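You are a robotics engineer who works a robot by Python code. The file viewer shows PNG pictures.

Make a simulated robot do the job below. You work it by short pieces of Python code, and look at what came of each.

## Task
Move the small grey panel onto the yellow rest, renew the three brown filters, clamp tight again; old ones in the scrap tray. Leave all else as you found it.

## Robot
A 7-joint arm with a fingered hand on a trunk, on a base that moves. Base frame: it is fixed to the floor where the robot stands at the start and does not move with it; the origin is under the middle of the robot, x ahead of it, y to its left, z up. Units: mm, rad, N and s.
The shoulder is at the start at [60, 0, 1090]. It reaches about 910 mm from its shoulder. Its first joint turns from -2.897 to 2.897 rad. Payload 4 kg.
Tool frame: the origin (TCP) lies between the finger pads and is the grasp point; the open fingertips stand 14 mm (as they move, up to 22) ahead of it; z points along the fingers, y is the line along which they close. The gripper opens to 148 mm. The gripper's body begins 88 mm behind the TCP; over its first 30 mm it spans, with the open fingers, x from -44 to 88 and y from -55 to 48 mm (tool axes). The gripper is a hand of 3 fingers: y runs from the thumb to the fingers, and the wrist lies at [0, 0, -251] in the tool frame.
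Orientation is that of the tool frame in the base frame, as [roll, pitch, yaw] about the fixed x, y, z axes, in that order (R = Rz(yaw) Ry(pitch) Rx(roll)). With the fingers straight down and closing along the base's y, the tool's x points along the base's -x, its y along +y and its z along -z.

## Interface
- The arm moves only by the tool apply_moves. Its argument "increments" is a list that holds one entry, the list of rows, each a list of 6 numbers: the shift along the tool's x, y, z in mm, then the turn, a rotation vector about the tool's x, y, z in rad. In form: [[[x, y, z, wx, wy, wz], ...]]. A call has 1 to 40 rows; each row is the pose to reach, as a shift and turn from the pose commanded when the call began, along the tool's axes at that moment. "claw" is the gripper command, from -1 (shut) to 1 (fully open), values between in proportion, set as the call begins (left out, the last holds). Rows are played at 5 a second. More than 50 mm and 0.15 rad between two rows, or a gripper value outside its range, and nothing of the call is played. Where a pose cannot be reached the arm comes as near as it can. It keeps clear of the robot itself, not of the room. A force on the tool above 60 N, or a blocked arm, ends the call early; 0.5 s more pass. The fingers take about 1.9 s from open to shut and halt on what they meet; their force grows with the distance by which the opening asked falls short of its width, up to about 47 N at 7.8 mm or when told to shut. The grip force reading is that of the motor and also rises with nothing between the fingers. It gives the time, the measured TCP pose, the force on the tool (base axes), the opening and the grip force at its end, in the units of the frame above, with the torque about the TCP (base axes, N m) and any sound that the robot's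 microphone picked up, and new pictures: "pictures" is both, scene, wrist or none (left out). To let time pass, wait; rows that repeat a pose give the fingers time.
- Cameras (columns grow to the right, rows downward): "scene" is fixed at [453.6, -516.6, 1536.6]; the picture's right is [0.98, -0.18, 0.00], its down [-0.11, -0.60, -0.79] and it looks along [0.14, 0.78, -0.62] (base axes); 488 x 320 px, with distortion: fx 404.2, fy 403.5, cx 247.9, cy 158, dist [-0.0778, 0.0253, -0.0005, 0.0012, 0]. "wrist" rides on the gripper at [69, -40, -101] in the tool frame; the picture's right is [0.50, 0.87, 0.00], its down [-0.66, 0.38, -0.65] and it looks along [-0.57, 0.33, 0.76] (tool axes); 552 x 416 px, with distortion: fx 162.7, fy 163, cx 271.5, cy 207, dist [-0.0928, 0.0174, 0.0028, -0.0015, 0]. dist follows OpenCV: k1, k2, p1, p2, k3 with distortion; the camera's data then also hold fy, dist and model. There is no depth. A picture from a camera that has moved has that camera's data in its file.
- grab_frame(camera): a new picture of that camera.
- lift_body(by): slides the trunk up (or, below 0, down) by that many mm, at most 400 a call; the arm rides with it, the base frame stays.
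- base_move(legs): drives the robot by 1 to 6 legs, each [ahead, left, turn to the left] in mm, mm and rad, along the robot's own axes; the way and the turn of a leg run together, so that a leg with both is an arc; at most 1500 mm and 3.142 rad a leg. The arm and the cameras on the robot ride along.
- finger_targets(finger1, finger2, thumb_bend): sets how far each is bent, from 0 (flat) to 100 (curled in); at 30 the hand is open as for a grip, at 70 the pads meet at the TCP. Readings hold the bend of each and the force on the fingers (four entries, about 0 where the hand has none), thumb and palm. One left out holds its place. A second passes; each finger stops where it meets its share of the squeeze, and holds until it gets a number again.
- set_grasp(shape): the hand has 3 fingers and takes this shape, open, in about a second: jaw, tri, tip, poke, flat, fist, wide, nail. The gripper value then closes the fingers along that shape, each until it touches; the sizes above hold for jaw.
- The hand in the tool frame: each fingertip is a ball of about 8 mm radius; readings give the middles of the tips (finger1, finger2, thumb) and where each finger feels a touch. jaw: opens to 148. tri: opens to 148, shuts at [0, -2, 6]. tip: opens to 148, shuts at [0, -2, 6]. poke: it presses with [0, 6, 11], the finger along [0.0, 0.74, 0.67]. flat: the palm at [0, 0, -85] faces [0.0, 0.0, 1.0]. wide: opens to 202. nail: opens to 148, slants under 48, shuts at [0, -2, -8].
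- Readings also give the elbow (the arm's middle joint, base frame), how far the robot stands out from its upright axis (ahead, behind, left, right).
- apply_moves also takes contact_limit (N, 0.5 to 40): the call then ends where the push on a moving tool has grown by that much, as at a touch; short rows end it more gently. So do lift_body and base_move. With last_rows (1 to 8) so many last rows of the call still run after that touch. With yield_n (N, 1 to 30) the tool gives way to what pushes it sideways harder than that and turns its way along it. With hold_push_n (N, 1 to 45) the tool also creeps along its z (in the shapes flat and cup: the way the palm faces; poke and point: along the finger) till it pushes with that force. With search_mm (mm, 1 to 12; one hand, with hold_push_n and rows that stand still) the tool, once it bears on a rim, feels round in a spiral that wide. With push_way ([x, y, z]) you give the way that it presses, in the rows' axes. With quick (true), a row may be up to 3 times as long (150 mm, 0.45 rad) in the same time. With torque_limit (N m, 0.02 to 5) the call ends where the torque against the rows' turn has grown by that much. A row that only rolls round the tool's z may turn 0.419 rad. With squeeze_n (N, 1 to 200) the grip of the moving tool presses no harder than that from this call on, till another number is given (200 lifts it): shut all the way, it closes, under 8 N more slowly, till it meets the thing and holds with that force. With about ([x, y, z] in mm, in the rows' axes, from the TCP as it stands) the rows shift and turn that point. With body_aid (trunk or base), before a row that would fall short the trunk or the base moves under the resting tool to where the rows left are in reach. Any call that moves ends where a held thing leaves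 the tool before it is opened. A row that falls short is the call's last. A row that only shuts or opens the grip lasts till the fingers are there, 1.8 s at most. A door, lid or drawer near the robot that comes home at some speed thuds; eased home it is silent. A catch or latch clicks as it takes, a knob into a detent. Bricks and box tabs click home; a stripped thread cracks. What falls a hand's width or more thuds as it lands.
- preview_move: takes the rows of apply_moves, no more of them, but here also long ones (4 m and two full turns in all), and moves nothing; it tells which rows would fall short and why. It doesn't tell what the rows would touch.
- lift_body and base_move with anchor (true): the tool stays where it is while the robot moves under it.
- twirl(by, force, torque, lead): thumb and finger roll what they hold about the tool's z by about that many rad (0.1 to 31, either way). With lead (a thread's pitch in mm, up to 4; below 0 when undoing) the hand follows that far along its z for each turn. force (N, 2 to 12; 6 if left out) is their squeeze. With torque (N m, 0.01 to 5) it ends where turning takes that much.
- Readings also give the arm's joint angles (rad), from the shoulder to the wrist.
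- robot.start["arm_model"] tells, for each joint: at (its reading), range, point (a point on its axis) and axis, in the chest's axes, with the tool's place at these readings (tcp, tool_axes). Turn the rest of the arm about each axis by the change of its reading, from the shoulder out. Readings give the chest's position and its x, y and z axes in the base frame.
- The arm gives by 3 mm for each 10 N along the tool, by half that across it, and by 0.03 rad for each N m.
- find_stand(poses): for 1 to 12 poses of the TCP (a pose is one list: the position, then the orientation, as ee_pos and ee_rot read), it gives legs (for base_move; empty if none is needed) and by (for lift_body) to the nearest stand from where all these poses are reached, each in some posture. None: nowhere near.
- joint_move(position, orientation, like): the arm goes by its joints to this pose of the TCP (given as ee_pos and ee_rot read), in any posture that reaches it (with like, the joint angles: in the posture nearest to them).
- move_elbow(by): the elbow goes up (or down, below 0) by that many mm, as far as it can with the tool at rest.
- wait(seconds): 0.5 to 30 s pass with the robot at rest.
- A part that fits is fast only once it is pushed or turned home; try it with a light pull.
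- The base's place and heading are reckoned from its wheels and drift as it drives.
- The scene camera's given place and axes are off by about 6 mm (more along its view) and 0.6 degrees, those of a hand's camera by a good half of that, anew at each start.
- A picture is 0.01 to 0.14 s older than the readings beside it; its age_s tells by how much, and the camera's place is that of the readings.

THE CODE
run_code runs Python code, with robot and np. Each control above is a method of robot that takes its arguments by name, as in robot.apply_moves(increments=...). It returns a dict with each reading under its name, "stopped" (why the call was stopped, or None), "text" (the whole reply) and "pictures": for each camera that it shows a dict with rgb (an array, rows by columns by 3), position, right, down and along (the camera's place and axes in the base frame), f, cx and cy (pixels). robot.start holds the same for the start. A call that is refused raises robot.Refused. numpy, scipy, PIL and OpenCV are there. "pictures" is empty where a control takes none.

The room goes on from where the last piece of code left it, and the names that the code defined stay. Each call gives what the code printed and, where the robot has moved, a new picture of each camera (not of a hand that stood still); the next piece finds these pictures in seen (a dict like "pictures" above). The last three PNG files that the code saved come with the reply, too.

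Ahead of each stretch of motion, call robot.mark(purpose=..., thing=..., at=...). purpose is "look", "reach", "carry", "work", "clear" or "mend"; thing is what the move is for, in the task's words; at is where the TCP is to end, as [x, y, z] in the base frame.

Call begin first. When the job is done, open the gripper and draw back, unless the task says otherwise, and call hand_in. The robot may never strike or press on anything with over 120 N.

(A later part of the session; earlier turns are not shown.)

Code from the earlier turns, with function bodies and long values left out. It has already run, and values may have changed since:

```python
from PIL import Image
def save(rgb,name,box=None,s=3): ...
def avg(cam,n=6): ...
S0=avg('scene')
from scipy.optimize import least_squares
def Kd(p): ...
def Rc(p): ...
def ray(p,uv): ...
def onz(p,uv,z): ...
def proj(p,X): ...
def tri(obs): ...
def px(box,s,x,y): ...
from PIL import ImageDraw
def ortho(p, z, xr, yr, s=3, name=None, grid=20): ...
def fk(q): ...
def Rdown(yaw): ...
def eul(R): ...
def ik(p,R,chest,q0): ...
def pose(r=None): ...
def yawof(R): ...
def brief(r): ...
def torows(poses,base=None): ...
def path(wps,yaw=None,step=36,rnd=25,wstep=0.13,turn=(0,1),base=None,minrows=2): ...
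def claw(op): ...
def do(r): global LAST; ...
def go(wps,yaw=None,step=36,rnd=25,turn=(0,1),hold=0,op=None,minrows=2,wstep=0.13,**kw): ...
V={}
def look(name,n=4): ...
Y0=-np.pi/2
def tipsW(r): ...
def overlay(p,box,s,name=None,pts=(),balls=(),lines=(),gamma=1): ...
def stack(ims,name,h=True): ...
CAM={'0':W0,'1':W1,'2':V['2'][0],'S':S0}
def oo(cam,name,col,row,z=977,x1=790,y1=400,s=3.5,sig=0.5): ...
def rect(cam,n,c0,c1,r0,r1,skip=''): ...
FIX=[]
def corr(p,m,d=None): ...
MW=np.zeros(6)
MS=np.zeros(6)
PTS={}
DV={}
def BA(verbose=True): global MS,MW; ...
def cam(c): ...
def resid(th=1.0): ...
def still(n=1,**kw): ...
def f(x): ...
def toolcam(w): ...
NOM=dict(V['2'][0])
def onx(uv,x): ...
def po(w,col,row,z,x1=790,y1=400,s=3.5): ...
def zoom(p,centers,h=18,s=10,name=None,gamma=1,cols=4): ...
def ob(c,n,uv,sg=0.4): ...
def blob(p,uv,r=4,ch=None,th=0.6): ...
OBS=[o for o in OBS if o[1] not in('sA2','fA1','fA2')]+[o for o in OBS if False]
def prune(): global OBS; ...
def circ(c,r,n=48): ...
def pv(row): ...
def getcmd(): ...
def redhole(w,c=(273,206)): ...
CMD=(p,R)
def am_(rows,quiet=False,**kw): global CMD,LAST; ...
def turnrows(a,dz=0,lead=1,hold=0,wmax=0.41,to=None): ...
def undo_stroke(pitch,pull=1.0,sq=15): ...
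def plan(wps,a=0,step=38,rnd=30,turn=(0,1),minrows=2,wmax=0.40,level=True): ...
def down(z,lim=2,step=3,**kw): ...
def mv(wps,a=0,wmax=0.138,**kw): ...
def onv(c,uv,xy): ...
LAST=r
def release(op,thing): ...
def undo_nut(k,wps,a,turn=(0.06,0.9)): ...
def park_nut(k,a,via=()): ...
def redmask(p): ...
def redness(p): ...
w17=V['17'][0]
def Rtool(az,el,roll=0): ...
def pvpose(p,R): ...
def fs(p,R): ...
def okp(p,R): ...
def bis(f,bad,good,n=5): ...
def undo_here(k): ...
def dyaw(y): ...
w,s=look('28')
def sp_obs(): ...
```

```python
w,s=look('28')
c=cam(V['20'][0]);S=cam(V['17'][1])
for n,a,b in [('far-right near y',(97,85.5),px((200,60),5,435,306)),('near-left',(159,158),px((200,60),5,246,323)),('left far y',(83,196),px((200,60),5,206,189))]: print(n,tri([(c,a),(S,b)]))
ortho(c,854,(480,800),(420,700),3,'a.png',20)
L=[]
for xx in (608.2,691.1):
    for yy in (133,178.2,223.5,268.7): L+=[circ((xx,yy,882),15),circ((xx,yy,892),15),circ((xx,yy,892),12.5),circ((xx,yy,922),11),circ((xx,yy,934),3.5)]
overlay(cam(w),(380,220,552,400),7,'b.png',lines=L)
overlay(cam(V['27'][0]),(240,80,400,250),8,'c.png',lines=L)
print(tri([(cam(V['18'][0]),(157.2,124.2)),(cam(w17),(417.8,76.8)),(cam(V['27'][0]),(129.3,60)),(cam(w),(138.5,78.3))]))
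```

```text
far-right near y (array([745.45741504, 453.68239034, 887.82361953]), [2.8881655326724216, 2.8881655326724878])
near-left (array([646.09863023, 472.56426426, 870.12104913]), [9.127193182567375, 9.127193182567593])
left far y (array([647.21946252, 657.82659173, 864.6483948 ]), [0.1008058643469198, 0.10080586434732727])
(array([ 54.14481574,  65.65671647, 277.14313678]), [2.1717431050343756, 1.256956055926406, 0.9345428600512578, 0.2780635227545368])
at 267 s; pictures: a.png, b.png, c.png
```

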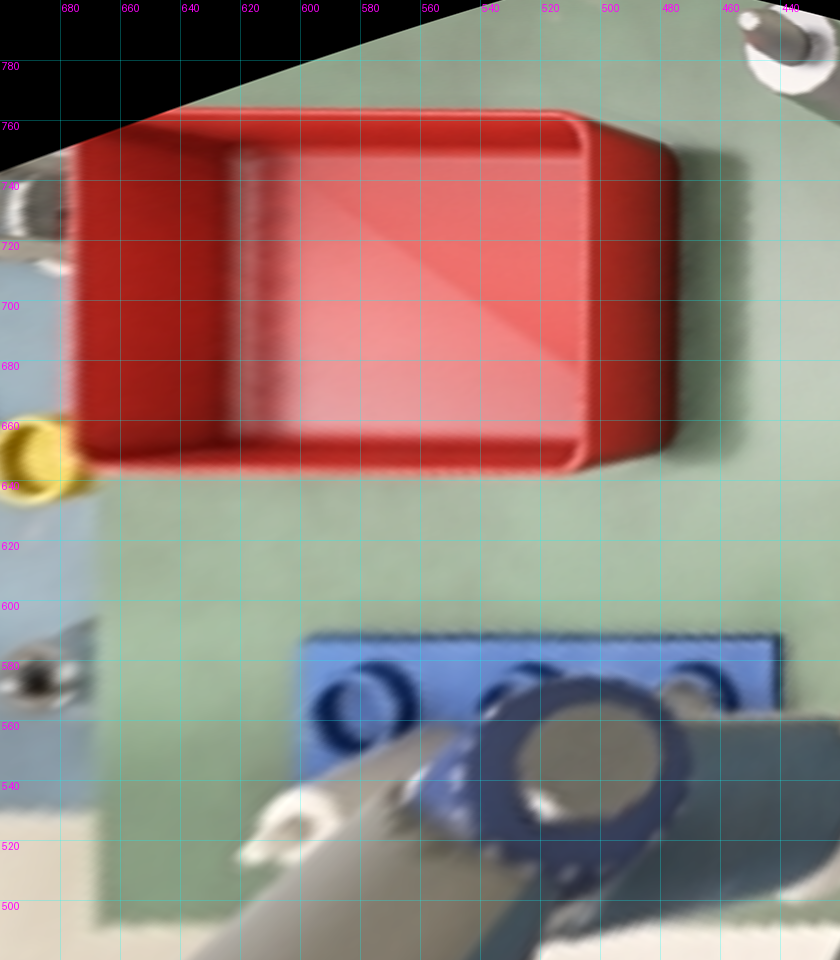

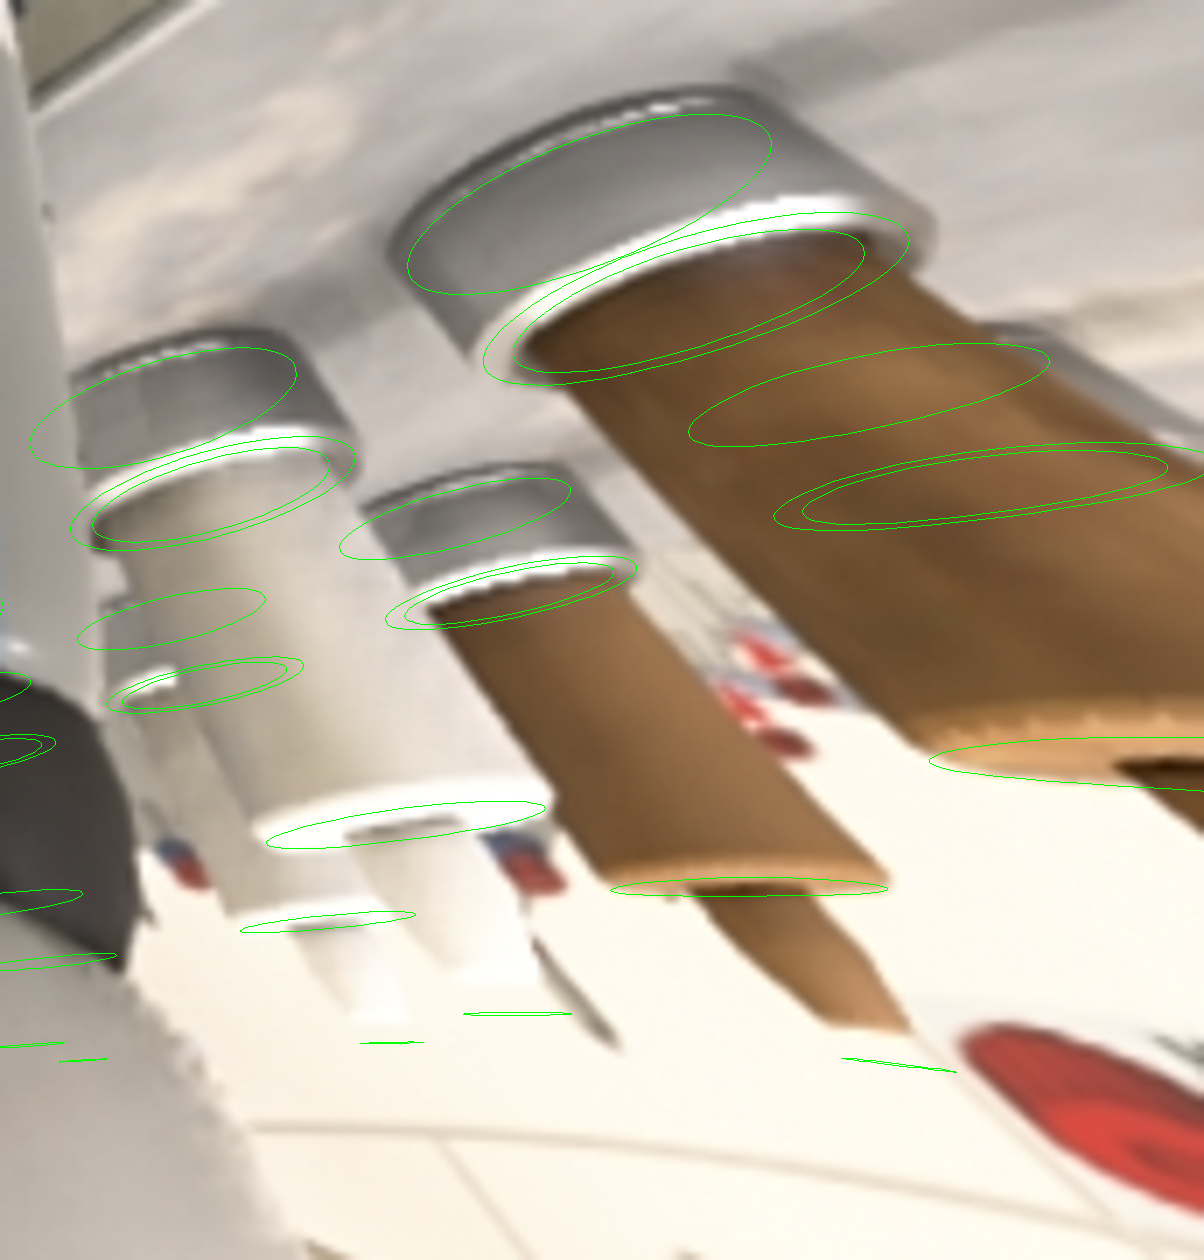

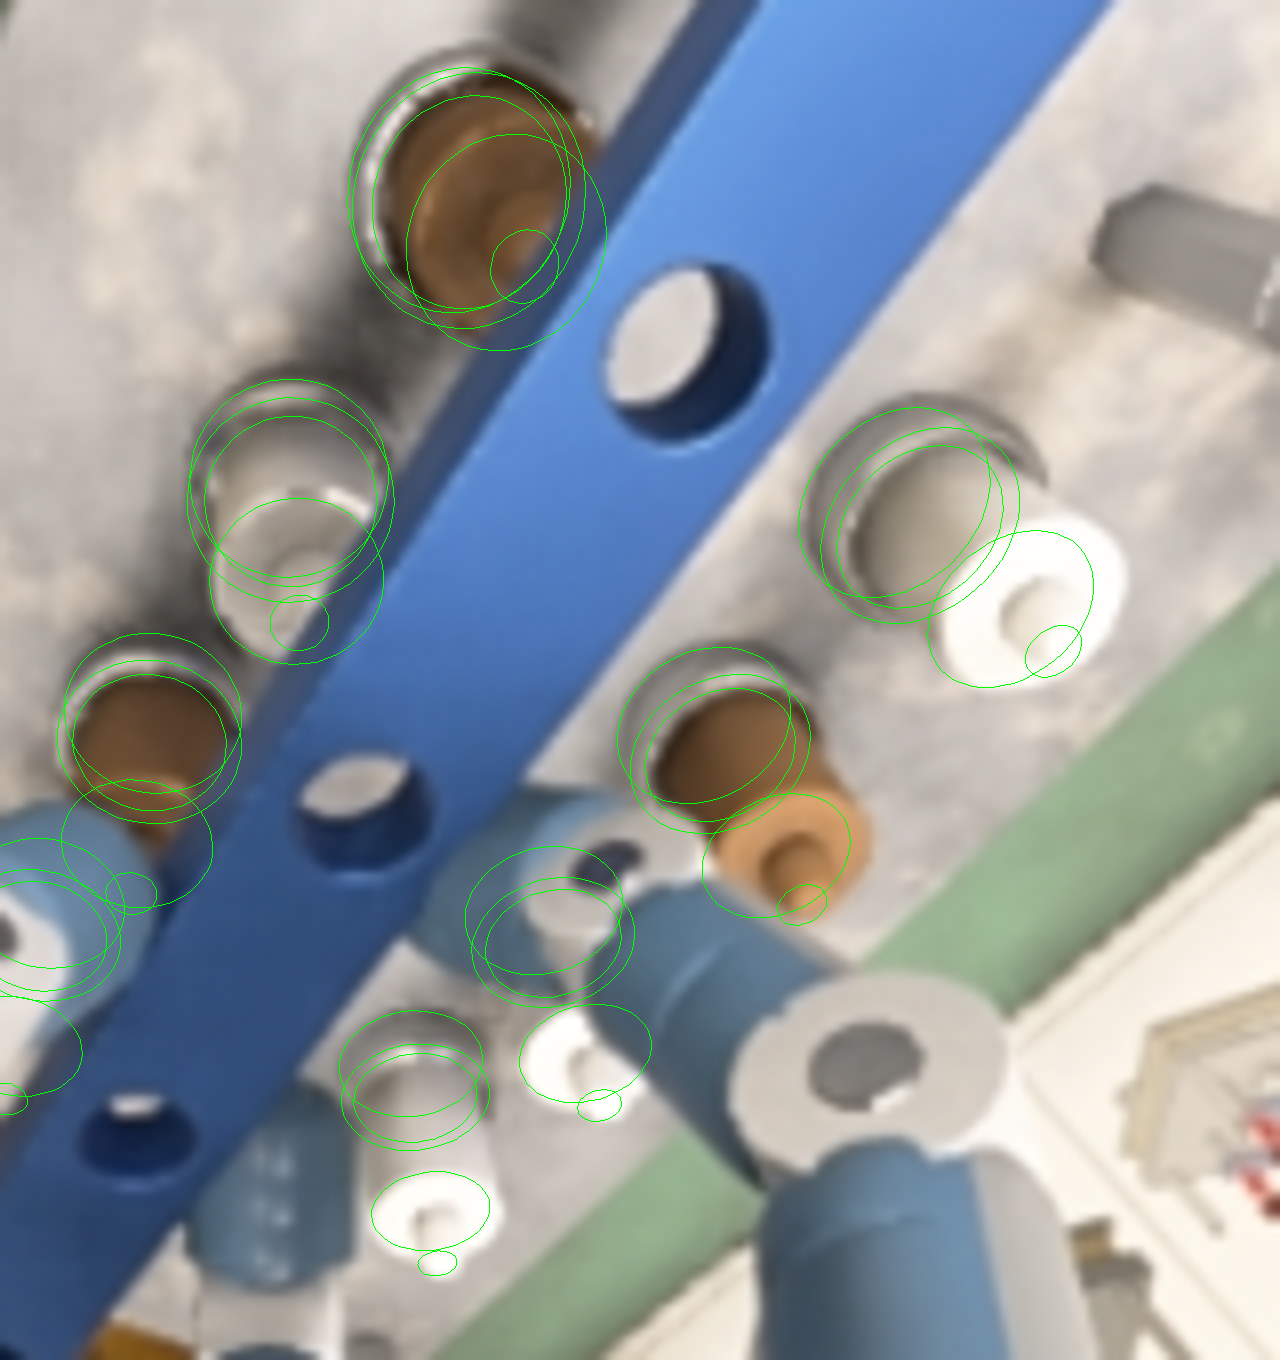

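```python
PTS.setdefault('sA2',np.array([608.7,313.9,956.4]));PTS.setdefault('fA1',np.array([608.1,133.2,934.]));PTS.setdefault('fA2',np.array([608.,178,934]));PTS.setdefault('fB4',np.array([691.,268.8,934]));PTS.setdefault('fA4',np.array([608.5,268.8,934]))
PTS.update({'qNN':np.array([562,44.5,981.]),'qFN':np.array([737,44.,981]),'qNF':np.array([563,358,981.]),'qFF':np.array([738,357.5,981.]),'tab2':np.array([650,391,828.])})
def sheet(items,name,h=11,s=8,cols=9):
    ims=[]
    for i,(k,n) in enumerate(items):
        p=V[k][0] if k!='S' else V['28'][1];c=cam(k) if k in CAM and k!='S' else cam(p);uv=proj(c,PTS[n])[0]
        u,v=int(round(uv[0])),int(round(uv[1]));im=overlay(c if k=='S' else dict(c,rgb=p['rgb']),(u-h,v-h,u+h+1,v+h+1),s,pts=[PTS[n]])
        ImageDraw.Draw(im).text((2,2),'%d %s %s'%(i,k,n),fill=(255,255,0));ims.append(im)
    W=ims[0].width;o=Image.new('RGB',((W+2)*cols,(W+2)*((len(ims)+cols-1)//cols)))
    for i,im in enumerate(ims): o.paste(im,((W+2)*(i%cols),(W+2)*(i//cols)))
    o.save(name)
def handmask(p):
    return None
items=[]
for k in ['10','12','13','14','15','16','17','18','19','20','21','22','23','24','27']:
    c=cam(V[k][0])
    for n in ['sA1','sA2','sB1','sB2','qNN','qFN','qNF','qFF']+(['fA1','fA2','fA3','fA4','fB1','fB2','fB3','fB4'] if k in('10','14','16','18','19','22') else []):
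        X=PTS[n];d=Rc(c).T@(X-c['position'])
        if d[2]<20 or np.hypot(d[0],d[1])/d[2]>2 or np.linalg.norm(d)>260: continue
        u,v=proj(c,X)[0]
        if not(12<u<540 and 12<v<320): continue
        if v>200 and (148<u<208 or 338<u<398 or (260<u<284 and v>218)): continue
        items.append((k,n))
print(len(items));sheet(items[:54],'a.png');sheet(items[54:108],'b.png')
```

```text
66
at 267 s; pictures: a.png, b.png
```

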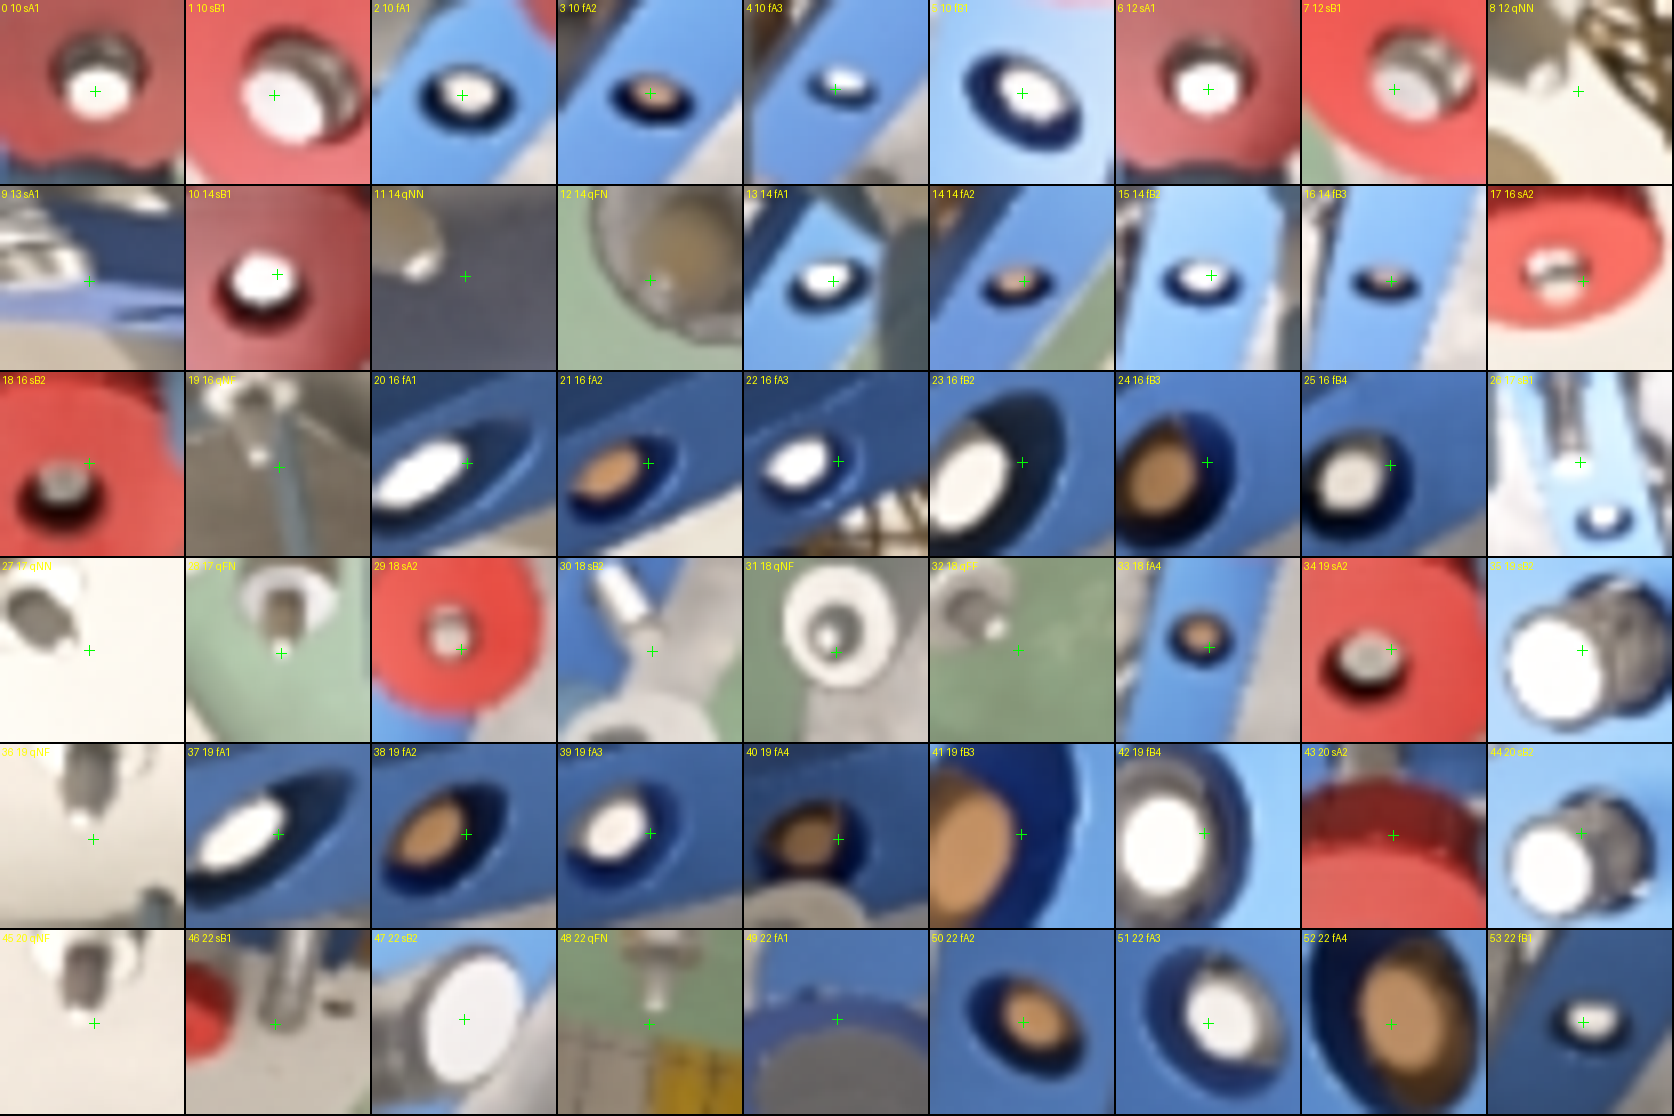

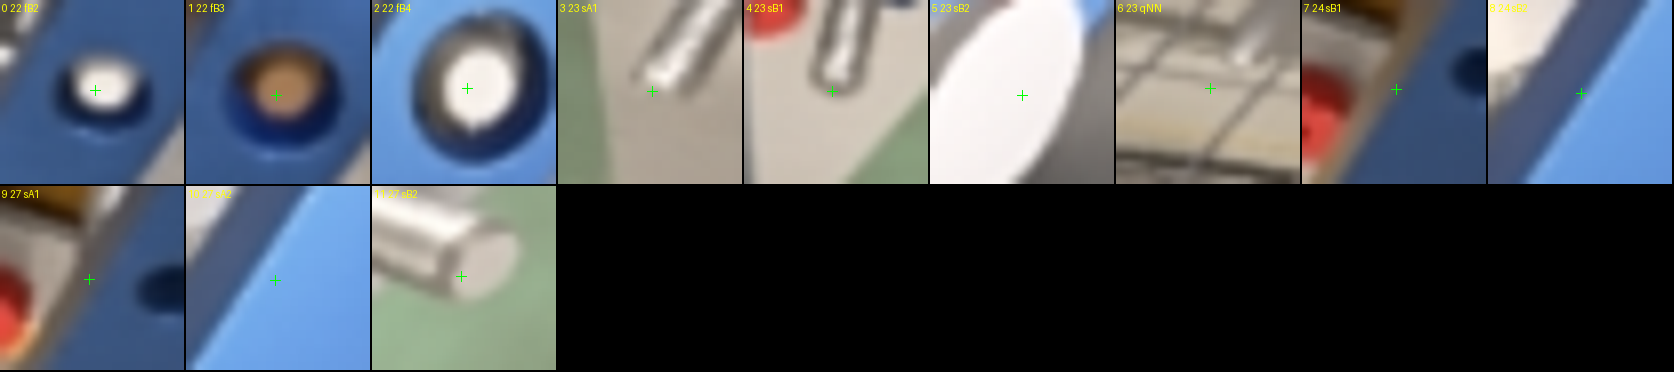

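```python
cen={0:(99,95),1:(283,106),2:(468,92),3:(652,93),4:(841,80),5:(1032,93),6:(1207,89),7:(1406,93),8:(1541,80),10:(264,278),11:(421,267),13:(826,279),14:(1016,279),15:(1202,274),16:(1386,279),17:(1558,288),
18:(62,484),19:(259,457),20:(420,474),21:(609,472),22:(796,465),23:(968,487),24:(1161,481),25:(1349,481),28:(283,648),29:(450,637),31:(827,636),32:(995,628),33:(1200,636),34:(1369,657),35:(1556,675),
36:(79,820),37:(241,836),38:(432,833),39:(616,830),42:(1163,846),44:(1551,872),45:(77,1016),47:(472,1021),48:(655,1006),50:(1034,1018),51:(1221,1020),52:(1402,1018),53:(1591,1020),54:(103,86),55:(282,90),56:(479,88),65:(483,265)}
for i,(X_,Y_) in cen.items():
    k,n=items[i];j=i%54;c=cam(k) if k in CAM else cam(V[k][0]);uv=proj(c,PTS[n])[0];u,v=int(round(uv[0])),int(round(uv[1]))
    ob(k,n,(u-11+(X_-186*(j%9))/8-.5,v-11+(Y_-186*(j//9))/8-.5),0.35)
for i in cen: CAM[items[i][0]]=V[items[i][0]][0]
ob('2','sA2',(277.9,20.9));ob('2','fA2',(222,155.2));ob('9','fB4',(125.3,179.2));ob('9','fA1',blob(CAM['9'],(240,179),3))
ob('S','qFN',(335.2,190.9));ob('S','qNF',(227.3,117.9));ob('S','qFF',(293.9,110.7));ob('S','qNN',(250.9,202.9),.7)
def BA2(sp=1.0,sr=0.002):
    global MW,MS
    prune();names=sorted({o[1] for o in OBS});cams=[c for c in CAM if c!='S']
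    ix={n:i for i,n in enumerate(names)};by={c:[o for o in OBS if o[0]==c] for c in CAM};sc=np.r_[1,1,1,1e-2,1e-2,1e-2]
    def un(x): return x[:6]*sc,x[6:12]*sc,x[12:12+6*len(cams)].reshape(-1,6)*sc,x[12+6*len(cams):].reshape(-1,3)
    def f(x):
        mw,ms,dv,X=un(x);res=[mw/np.r_[4,4,4,.007,.007,.007],ms/np.r_[6,6,9,.01,.01,.01]];C={'S':corr(S0,ms)}
        for c,d in zip(cams,dv):
            C[c]=corr(CAM[c],mw,d);res.append(d/(np.r_[3,3,1,.002,.002,.005] if c=='0' else np.r_[sp,sp,sp*.7,sr,sr,sr]))
        for c,os_ in by.items():
            if os_: res.append(((proj(C[c],X[[ix[o[1]] for o in os_]])-np.array([o[2] for o in os_]))/np.array([[o[3]] for o in os_])).ravel())
        for c,t,uv,sg in FIX:
            res.append((proj(corr(CAM[c],mw) if c!='S' else C[c],t)[0]-uv)/sg)
        zs=X[[ix[n] for n in names if n[0]=='P'],2];res.append((zs-zs.mean())/0.3)
        for pre in 'sfq':
            zs=X[[ix[n] for n in names if n[0]==pre],2];res.append((zs-zs.mean())/0.2)
        return np.concatenate(res)
    x0=np.r_[MW/sc,MS/sc,np.concatenate([DV.get(c,np.zeros(6))/sc for c in cams]),np.concatenate([PTS[n] for n in names])]
    s=least_squares(f,x0,loss='soft_l1',max_nfev=15)
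    MW,MS,dv,X=un(s.x)
    for n in names: PTS[n]=X[ix[n]]
    for c,d in zip(cams,dv): DV[c]=d
    cov=np.linalg.inv(s.jac.T@s.jac)
    print('rms',np.sqrt(np.mean(s.fun**2)).round(2),'MW',MW.round(4),'sd',(np.sqrt(np.diag(cov))[:6]*sc).round(4),'MS',MS.round(4))
    for c in cams: print(c,DV[c].round(4))
BA2();resid(0.8);print();print({n:PTS[n].round(1).tolist() for n in sorted(PTS) if n[0] in 'sfq'})
```

```text
rms 0.53 MW [ 0.212  -5.4526 -3.2628  0.0012 -0.0017  0.006 ] sd [0.5158 0.6772 0.9022 0.0018 0.0021 0.0023] MS [ 0.7282  0.1407  6.5339 -0.0001 -0.0028  0.0099]
0 [ 1.5966  1.3204 -0.1927 -0.0004  0.001   0.0005]
1 [ 0.6483 -0.0154 -0.9962 -0.0009  0.0007 -0.    ]
2 [-0.4966  0.3388  0.1674  0.0003  0.0008  0.001 ]
3 [-0.3183 -0.1705 -0.2848  0.      0.0004 -0.0002]
4 [ 0.188  -0.3295 -0.3613 -0.0001  0.0001 -0.0001]
9 [ 0.5082  0.283  -0.0112  0.0001 -0.0006  0.0007]
10 [ 0.5987  0.0739  0.1863  0.0007 -0.0004  0.0001]
12 [ 0.3526 -0.2572  0.7971  0.0004 -0.0008 -0.0005]
14 [-0.5703 -0.2545  0.0732 -0.0005  0.0004  0.0001]
16 [ 0.0206 -2.2632  0.1346 -0.0018  0.0009 -0.0009]
17 [ 0.0831 -0.0875 -0.0495 -0.0004  0.0003  0.0001]
18 [ 0.7746 -0.7908  0.4528 -0.0017 -0.0046 -0.0004]
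19 [ 0.0184 -0.9749  0.8168 -0.0013  0.0008 -0.0004]
20 [ 0.6363 -1.5126  0.1282 -0.002  -0.0006  0.    ]
22 [-0.9632 -0.3793  0.1713 -0.0019 -0.0003  0.0009]
27 [-0.3559 -1.0859 -0.5635 -0.0027  0.0021 -0.0012]
S qFN [ 0.9 -0.3]; 
{'fA1': [608.0, 132.7, 934.2], 'fA2': [608.0, 178.5, 934.1], 'fA3': [608.0, 224.1, 934.1], 'fA4': [608.2, 269.8, 934.1], 'fB1': [690.8, 132.5, 934.1], 'fB2': [691.1, 178.1, 934.0], 'fB3': [691.3, 224.1, 934.1], 'fB4': [691.5, 269.7, 934.1], 'qFF': [737.4, 357.8, 979.9], 'qFN': [736.6, 44.4, 979.9], 'qNF': [563.3, 358.7, 979.8], 'qNN': [562.9, 44.7, 979.9], 'sA1': [607.5, 88.4, 956.9], 'sA2': [608.6, 314.5, 957.0], 'sB1': [690.8, 88.3, 956.8], 'sB2': [691.5, 314.5, 957.2]}
at 267 s; pictures: none, as the robot has not moved
```

```python
TC=corr(NOM,MW)
SEAT={'A2':np.array([608.0,178.5]),'A4':np.array([608.3,269.6]),'B3':np.array([691.2,224.0])}
robot.mark(purpose='reach',thing='brown filter',at=[608,178.5,919])
mv([(493,205,965),(560,185,990),(608,178.5,985),(608,178.5,962)],dyaw(Y0-0.004),rnd=35)
e=np.r_[SEAT['A2'],0]-np.r_[LAST['ee_pos'][:2],0];print(e)
mv([(608+0.5*e[0],178.5+0.5*e[1],950),(608+0.5*e[0],178.5+0.5*e[1],919)],step=16,op=36)
w,s=look('29');save(w['rgb'],'a.png',(170,100,380,290),6)
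```

```text
t 269.0 stop: None pos [608.9, 180.2, 962.1] rot [-3.139, 0.0, 1.568] yaw -1.574 F [-0.8, -0.7, 0.0] T [-0.04, 0.03, -0.01] open 49.7 grip 0.0
   tips [[29.6, 16.7, 6.5], [-28.4, 17.2, 6.8], [-0.1, -33.3, 5.9]] ff [0.0, 0.0, 0.1, 0.0, 0.0, 0.0] q [0.752, 0.407, 0.941, 2.047, -0.424, 0.894, 0.426]
   > joints allow a turn about the tool's z of: [2.967, -4.014]
   cmd [608.  178.5 962. ] [3.1416 0.     1.5668]
[-0.9 -1.7  0. ]
t 270.3 stop: None pos [607.0, 178.8, 919.4] rot [-3.141, 0.0, 1.568] yaw -1.574 F [-0.2, -0.4, -1.0] T [0.03, -0.02, -0.02] open 34.5 grip 0.1
   tips [[22.1, 12.4, 6.0], [-21.2, 12.1, 6.6], [-0.4, -25.0, 5.7]] ff [0.0, 0.1, 0.0, 0.1, 0.0, 0.0] q [0.675, 0.482, 0.852, 2.096, -0.517, 0.785, 0.501]
   > joints allow a turn about the tool's z of: [3.84, -4.014]
   cmd [607.55 177.65 919.  ] [3.1416 0.     1.5668]
at 270 s; pictures: scene, wrist, a.png
```

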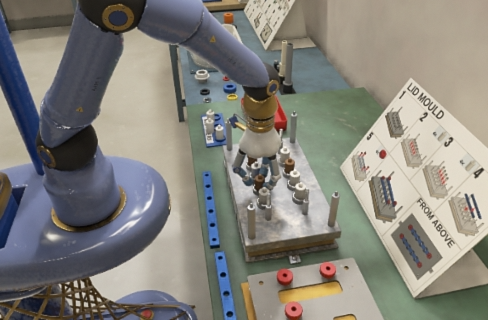

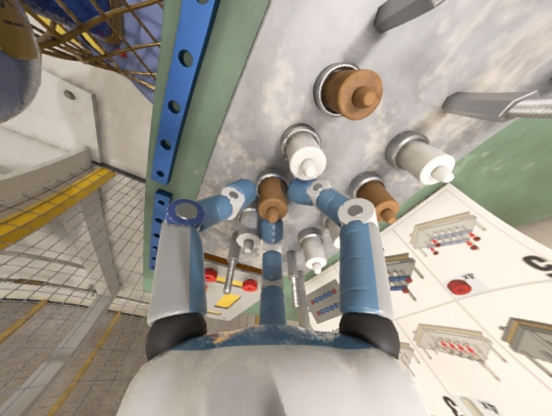

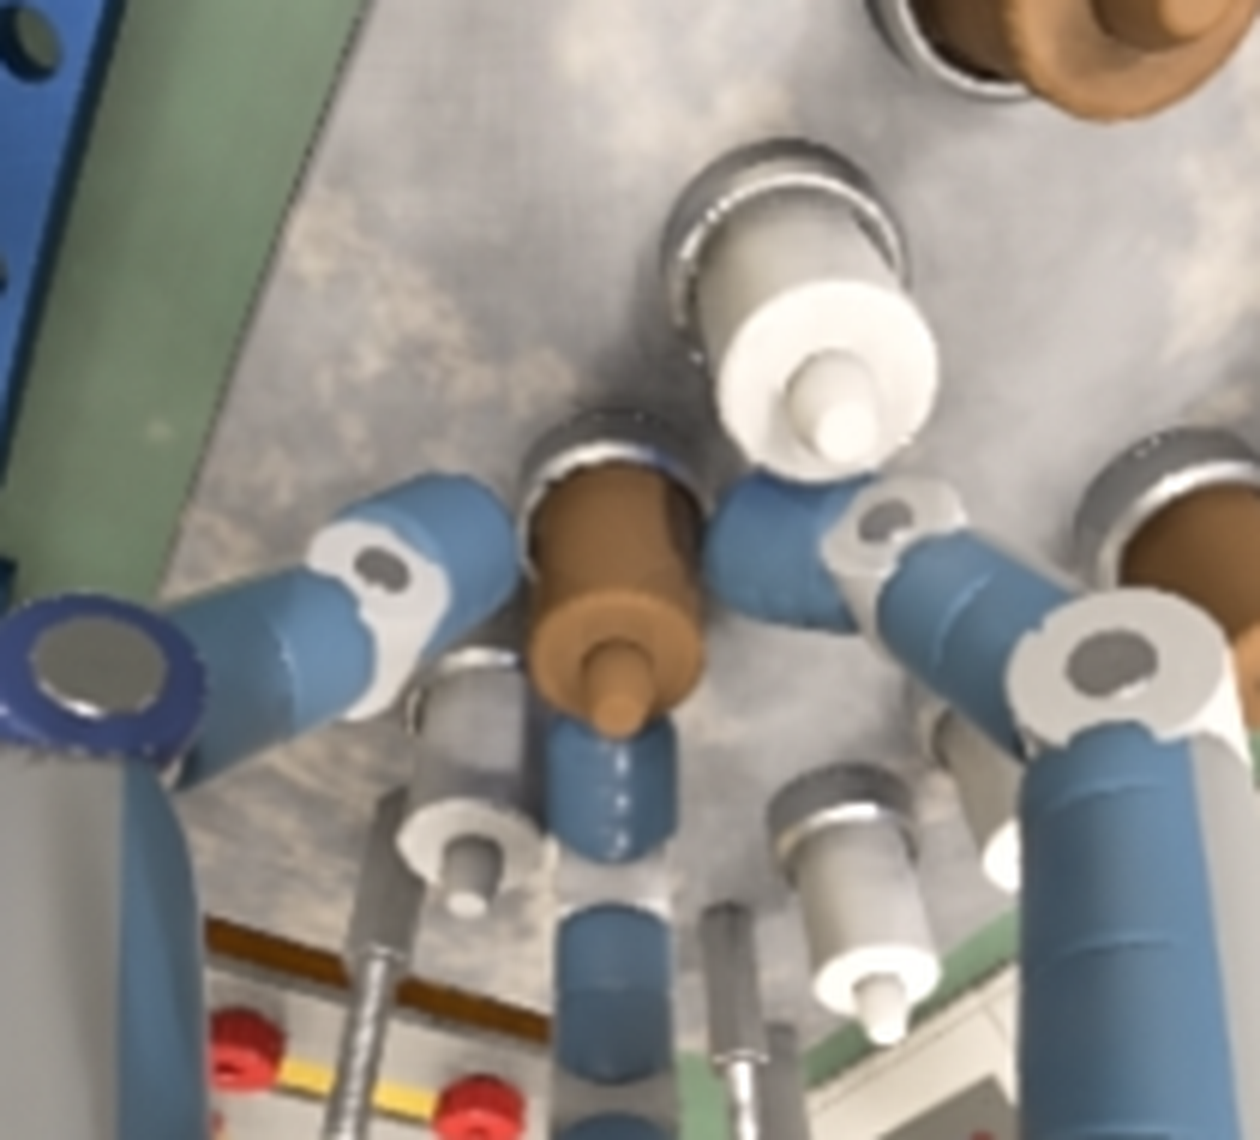

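```python
r=am_([[0]*6]*2,claw=claw(12),squeeze_n=6)
w,s=look('30')
robot.mark(purpose='carry',thing='brown filter',at=[690,595,863])
r=am_([[0,0,-z,0,0,0] for z in (4,9,14,20)],contact_limit=6)
w,s=look('31');stack([overlay(V[k][0],(232,140,312,240),9) for k in ('30','31')],'a.png')
```

```text
t 271.8 stop: None pos [606.9, 179.0, 919.2] rot [-3.141, 0.0, 1.568] yaw -1.574 F [0.5, 0.5, -0.2] T [0.04, -0.01, -0.01] open 23.8 grip 6.0
   tips [[15.0, 9.3, 5.2], [-16.1, 9.5, 5.2], [1.2, -18.1, 5.1]] ff [3.9, 3.6, 0.1, 0.0, 3.8, 0.0] q [0.675, 0.483, 0.85, 2.096, -0.518, 0.784, 0.501]
   > mean force: [0.16, -0.11, 0.23]
   > touch: [[10.4, 5.7, 5.0], [-11.1, 6.4, 4.9], [-1.6, -12.2, 4.6]]
   > joints allow a turn about the tool's z of: [3.84, -4.014]
   cmd [607.55 177.65 919.  ] [3.1416 0.     1.5668]
t 273.1 stop: None pos [606.4, 177.5, 938.3] rot [3.141, 0.0, 1.568] yaw -1.574 F [0.0, -0.5, 0.3] T [0.0, 0.02, 0.0] open 24.0 grip 6.2
   tips [[15.0, 9.3, 5.2], [-16.1, 9.5, 5.2], [1.2, -18.1, 5.1]] ff [4.0, 4.3, 0.0, 0.0, 3.9, 0.0] q [0.731, 0.45, 0.911, 2.08, -0.483, 0.834, 0.471]
   > touch: [[9.9, 4.5, 4.6], [-11.2, 4.6, 4.5], [-1.0, -11.9, 4.5]]
   > joints allow a turn about the tool's z of: [2.967, -4.014]
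   cmd [607.55 177.65 939.  ] [3.1416 0.     1.5668]
at 273 s; pictures: scene, wrist, a.png
```

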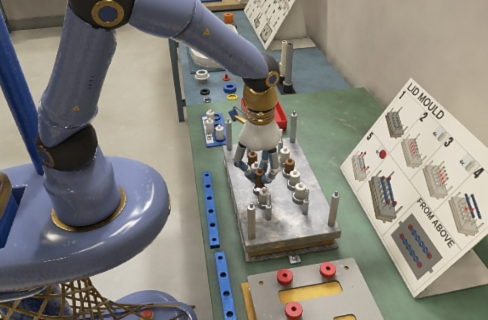

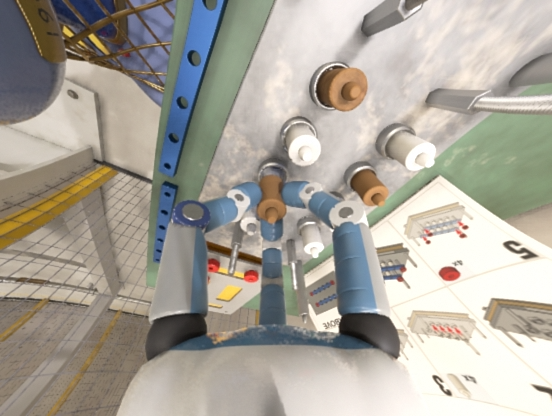

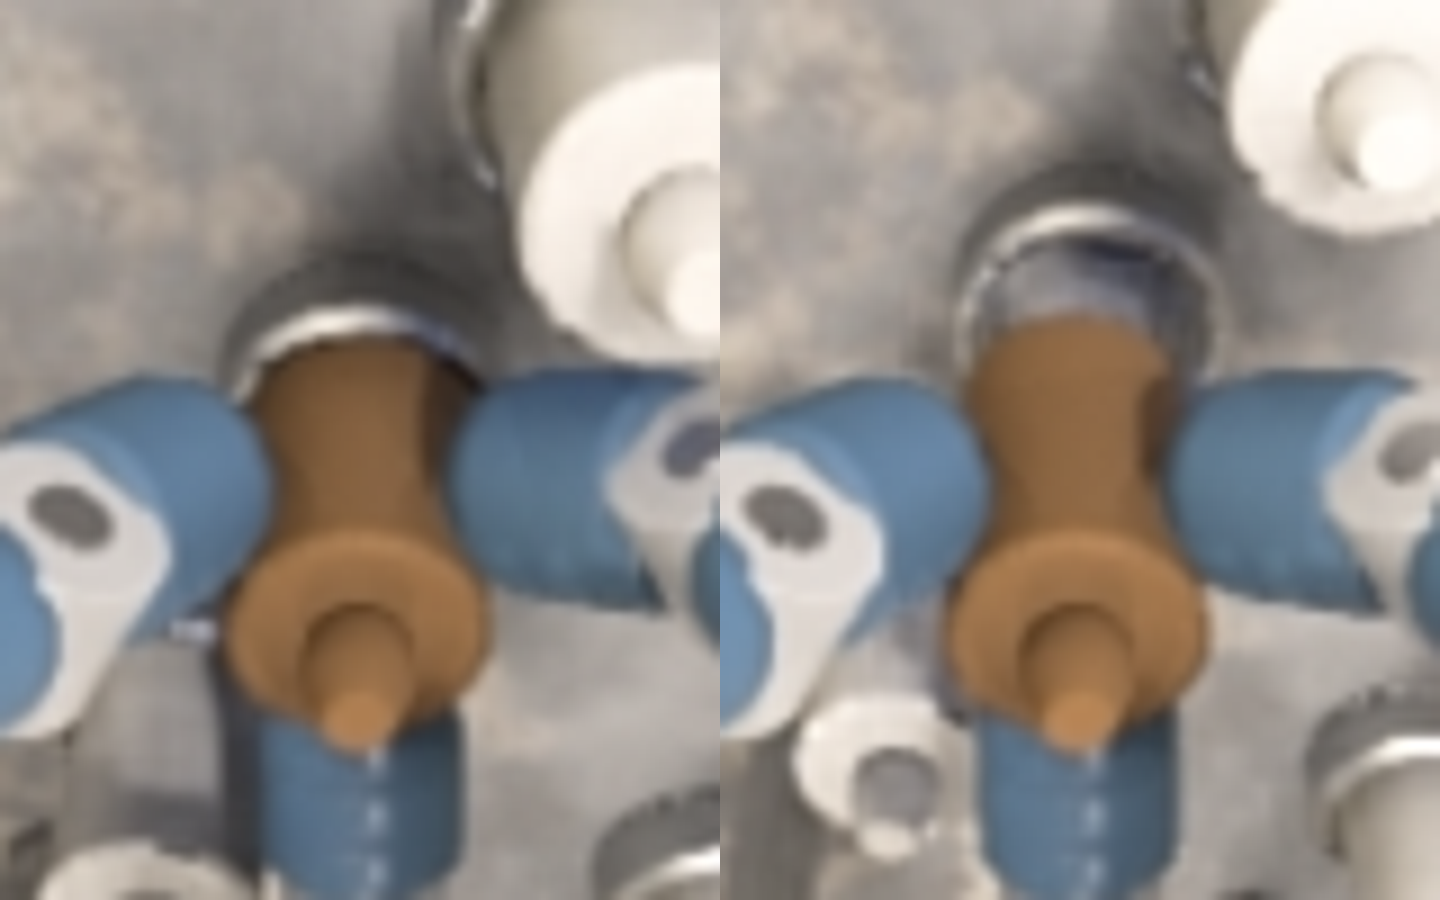

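```python
def to_tray(T):
    x,y=CMD[0][:2]
    mv([(x,y,1015),(660,400,1010),(T[0],T[1],955),(T[0],T[1],870)],0,rnd=40)
    if LAST['stopped']: return False
    mv([(T[0],T[1],857)],step=3.5,contact_limit=2,check=False)
    return True
to_tray((690,595))
w,s=look('32');save(w['rgb'],'a.png',None,2.5);save(s['rgb'],'c.png',(170,20,380,220),6)
```

```text
t 277.0 stop: None pos [688.2, 593.8, 868.5] rot [-3.141, 0.002, 1.568] yaw -1.574 F [0.3, 0.6, 0.6] T [0.0, -0.01, 0.01] open 24.8 grip 6.5
   tips [[14.2, 7.7, 5.5], [-16.0, 7.2, 4.8], [0.3, -19.6, 4.5]] ff [3.4, 4.3, 0.1, 0.0, 4.8, 0.0] q [-0.487, 1.213, 0.714, 0.817, -0.693, 1.292, 1.011]
   > touch: [[9.0, 6.0, 4.8], [-11.3, 5.1, 5.9], [-1.0, -13.0, 4.7]]
   > joints allow a turn about the tool's z of: [2.094, -4.014]
   cmd [690. 595. 870.] [3.1416 0.     1.5668]
t 278.5 stop: stopped in row 5: the force on the tool changed by as much as was asked; the commanded pose now lies on the row's line, as far along as the tool got pos [690.0, 594.8, 862.8] rot [-3.141, 0.002, 1.568] yaw -1.574 F [0.2, 0.2, 0.7] T [0.01, -0.01, -0.03] open 25.2 grip 6.5
   tips [[14.2, 7.7, 5.5], [-15.5, 8.1, 4.4], [0.3, -19.6, 4.5]] ff [3.8, 4.5, 0.1, 0.0, 5.2, 0.0] q [-0.49, 1.223, 0.709, 0.812, -0.691, 1.285, 1.007]
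   > touch: [[9.0, 4.6, 5.4], [-10.5, 4.6, 3.9], [-1.1, -13.5, 4.3]]
   > joints allow a turn about the tool's z of: [2.094, -4.014]
   > stopped in row 5: the force on the tool changed by as much as was asked; the commanded pose now lies on the row's line, as far along as the tool got
   cmd [689.94 595.05 863.13] [-3.1414  0.0004  1.5666]
at 278 s; pictures: scene, wrist, a.png, c.png
```

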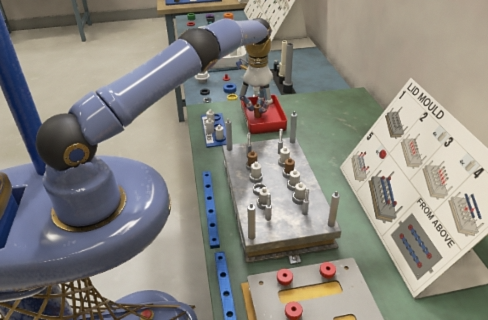

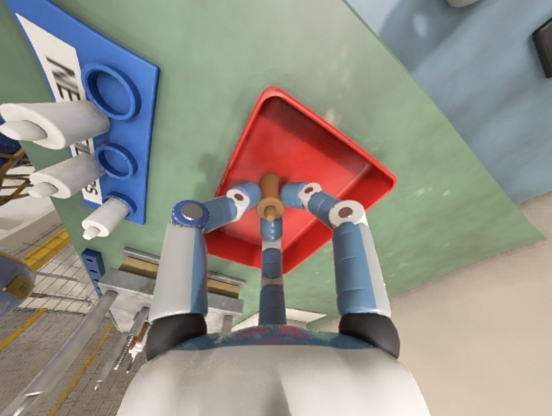

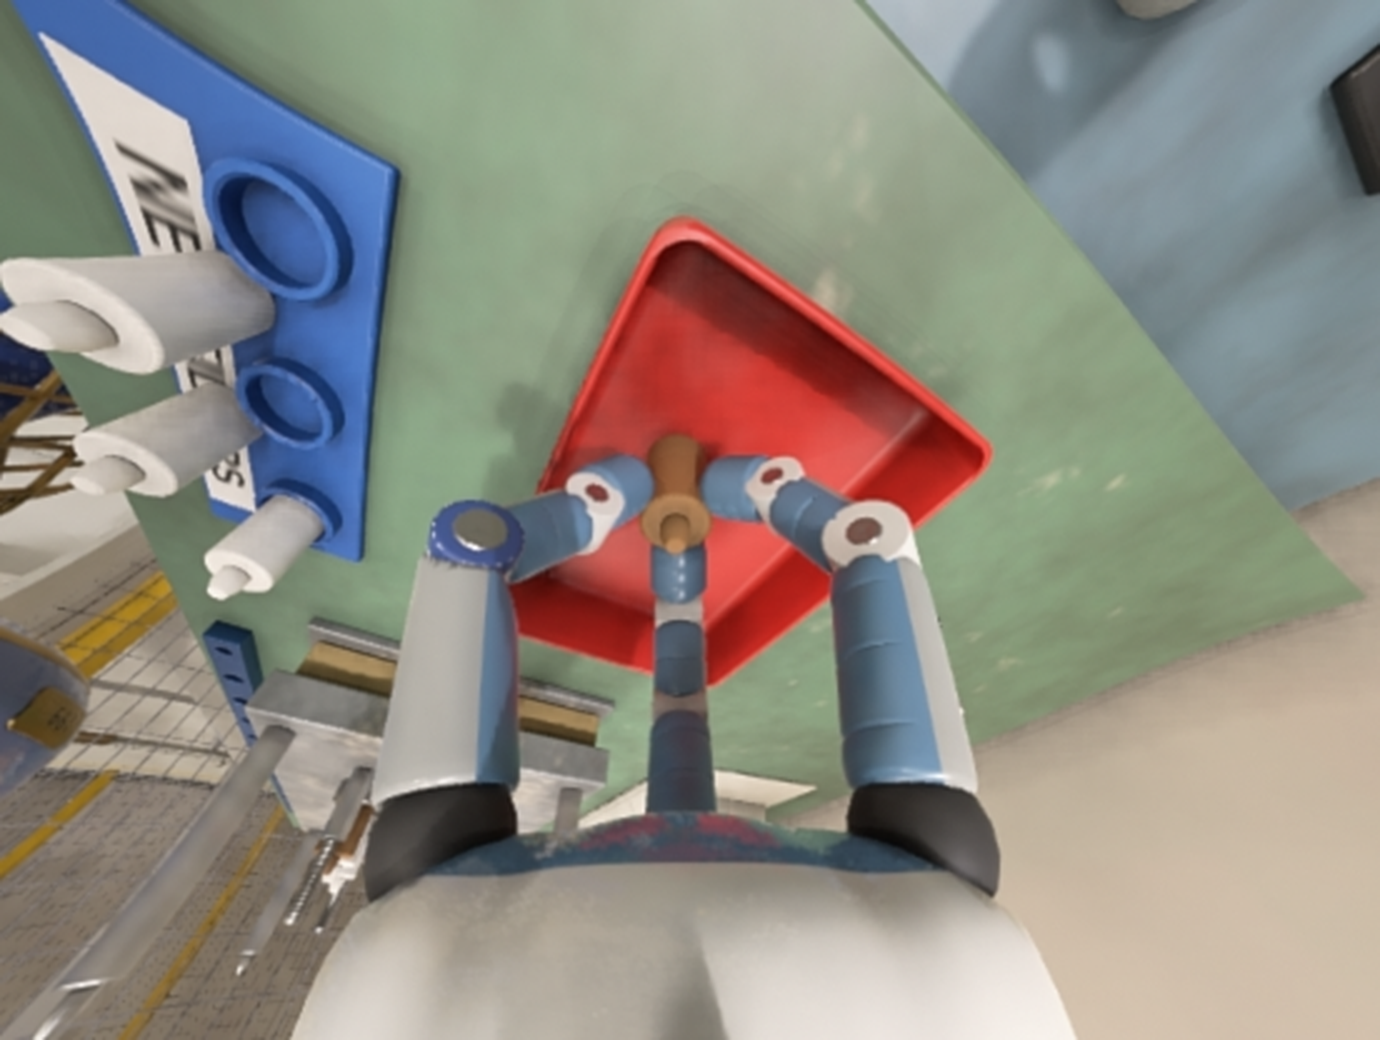

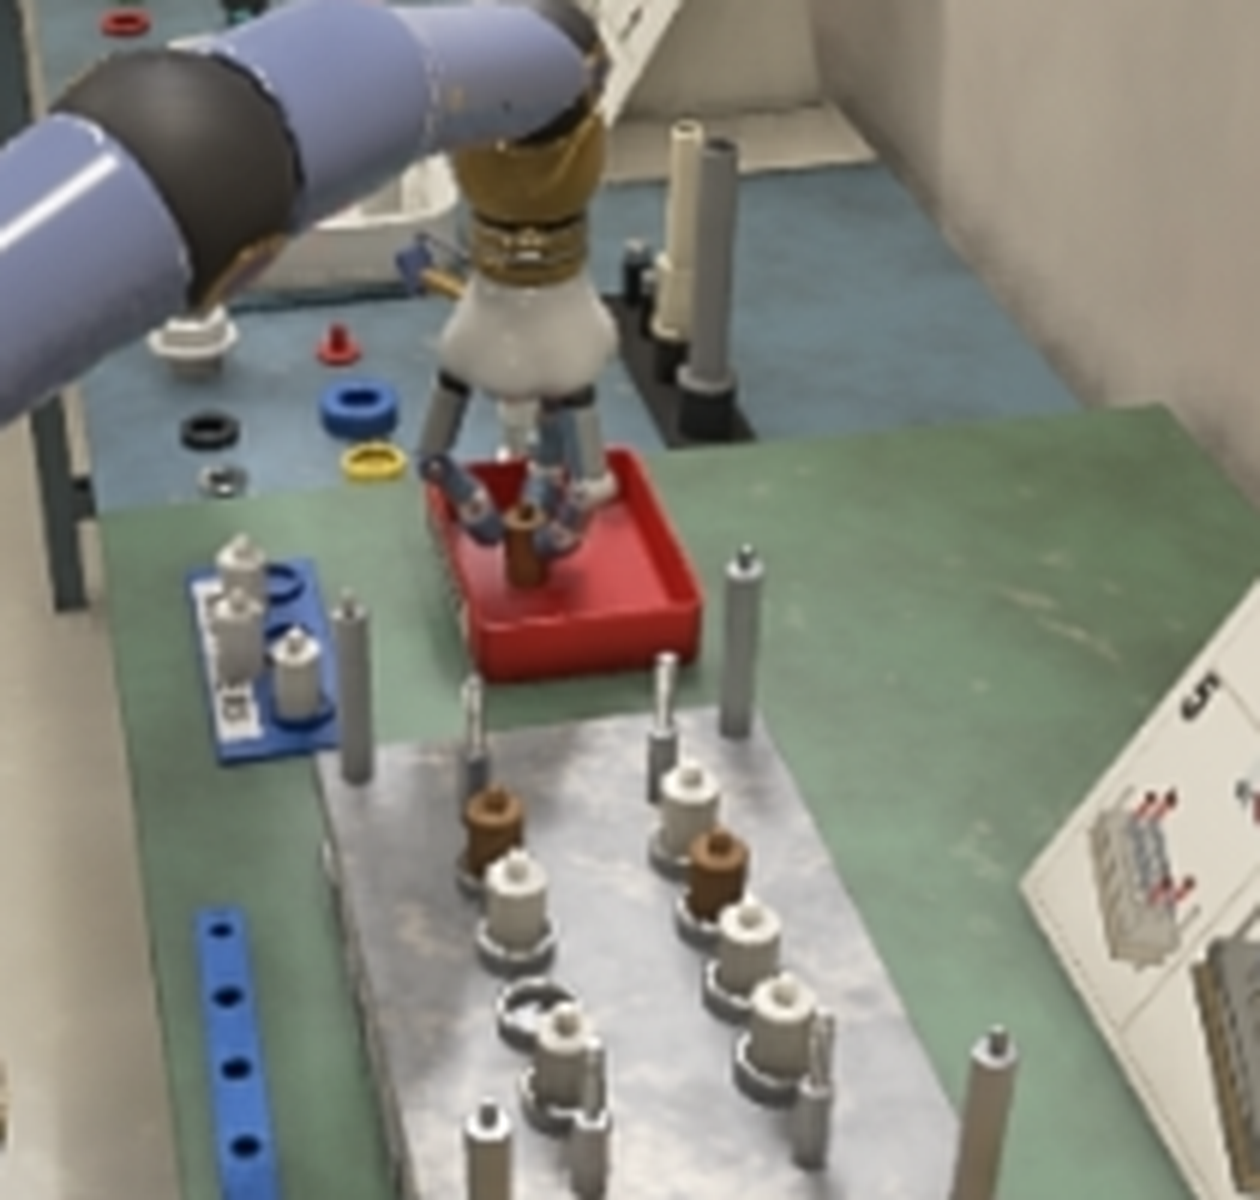

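```python
release(34,'brown filter')
c=cam(V['32'][0]);c16=cam('16');S=cam('S')
SP={}
for n,a,b,d in [('S1',(247.9,260.6),(218.6,123.3),px((0,0),2.5,216,592)),('S2',(241.8,271.3),(208.7,117.6),px((0,0),2.5,80,479)),('S3',(224.7,276.1),(209.2,109.3),px((0,0),2.5,8,325))]:
    X,e=tri([(c16,a),(S,b),(c,d)]);SP[n]=X;print(n,X.round(1),np.round(e,1))
x,y,z=SP['S3']
robot.mark(purpose='reach',thing='new filter',at=[float(x),float(y),863])
mv([(690,595,925),(x,y,925),(x,y,900)],0,rnd=25)
w,s=look('33');save(w['rgb'],'a.png',None,2.5);ortho(cam(w),865.5,(480,620),(440,640),6,'b.png',10)
```

```text
t 279.6 None pos [690.0, 594.9, 862.8] cmd [689.9 595.  863.1] yaw -1.57 F [0.1, 0.0, -0.7] Tz -0.02 op 32.7 g 0.0 q7 1.007 ['mean force: [-0.05, -0.08, 0.32]']
S1 [550.7 490.7 878. ] [2.3 2.7 1.3]
S2 [525.3 534.  876.5] [1.6 1.9 1.1]
S3 [532.9 584.  876.5] [0.6 1.3 1. ]
t 281.9 stop: None pos [532.7, 582.2, 901.6] rot [-3.141, 0.002, 1.568] yaw -1.574 F [0.0, -0.2, -0.2] T [0.02, 0.0, 0.04] open 33.7 grip 0.1
   tips [[20.7, 11.6, 6.3], [-20.5, 12.9, 6.1], [-0.7, -25.0, 6.0]] ff [0.1, 0.1, 0.1, 0.0, 0.0, 0.0] q [-0.445, 0.836, 0.749, 1.543, -0.634, 1.021, 1.374]
   > joints allow a turn about the tool's z of: [2.793, -4.712]
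   cmd [532.91 583.98 900.  ] [3.1416 0.     1.5666]
at 282 s; pictures: scene, wrist, a.png, b.png
```

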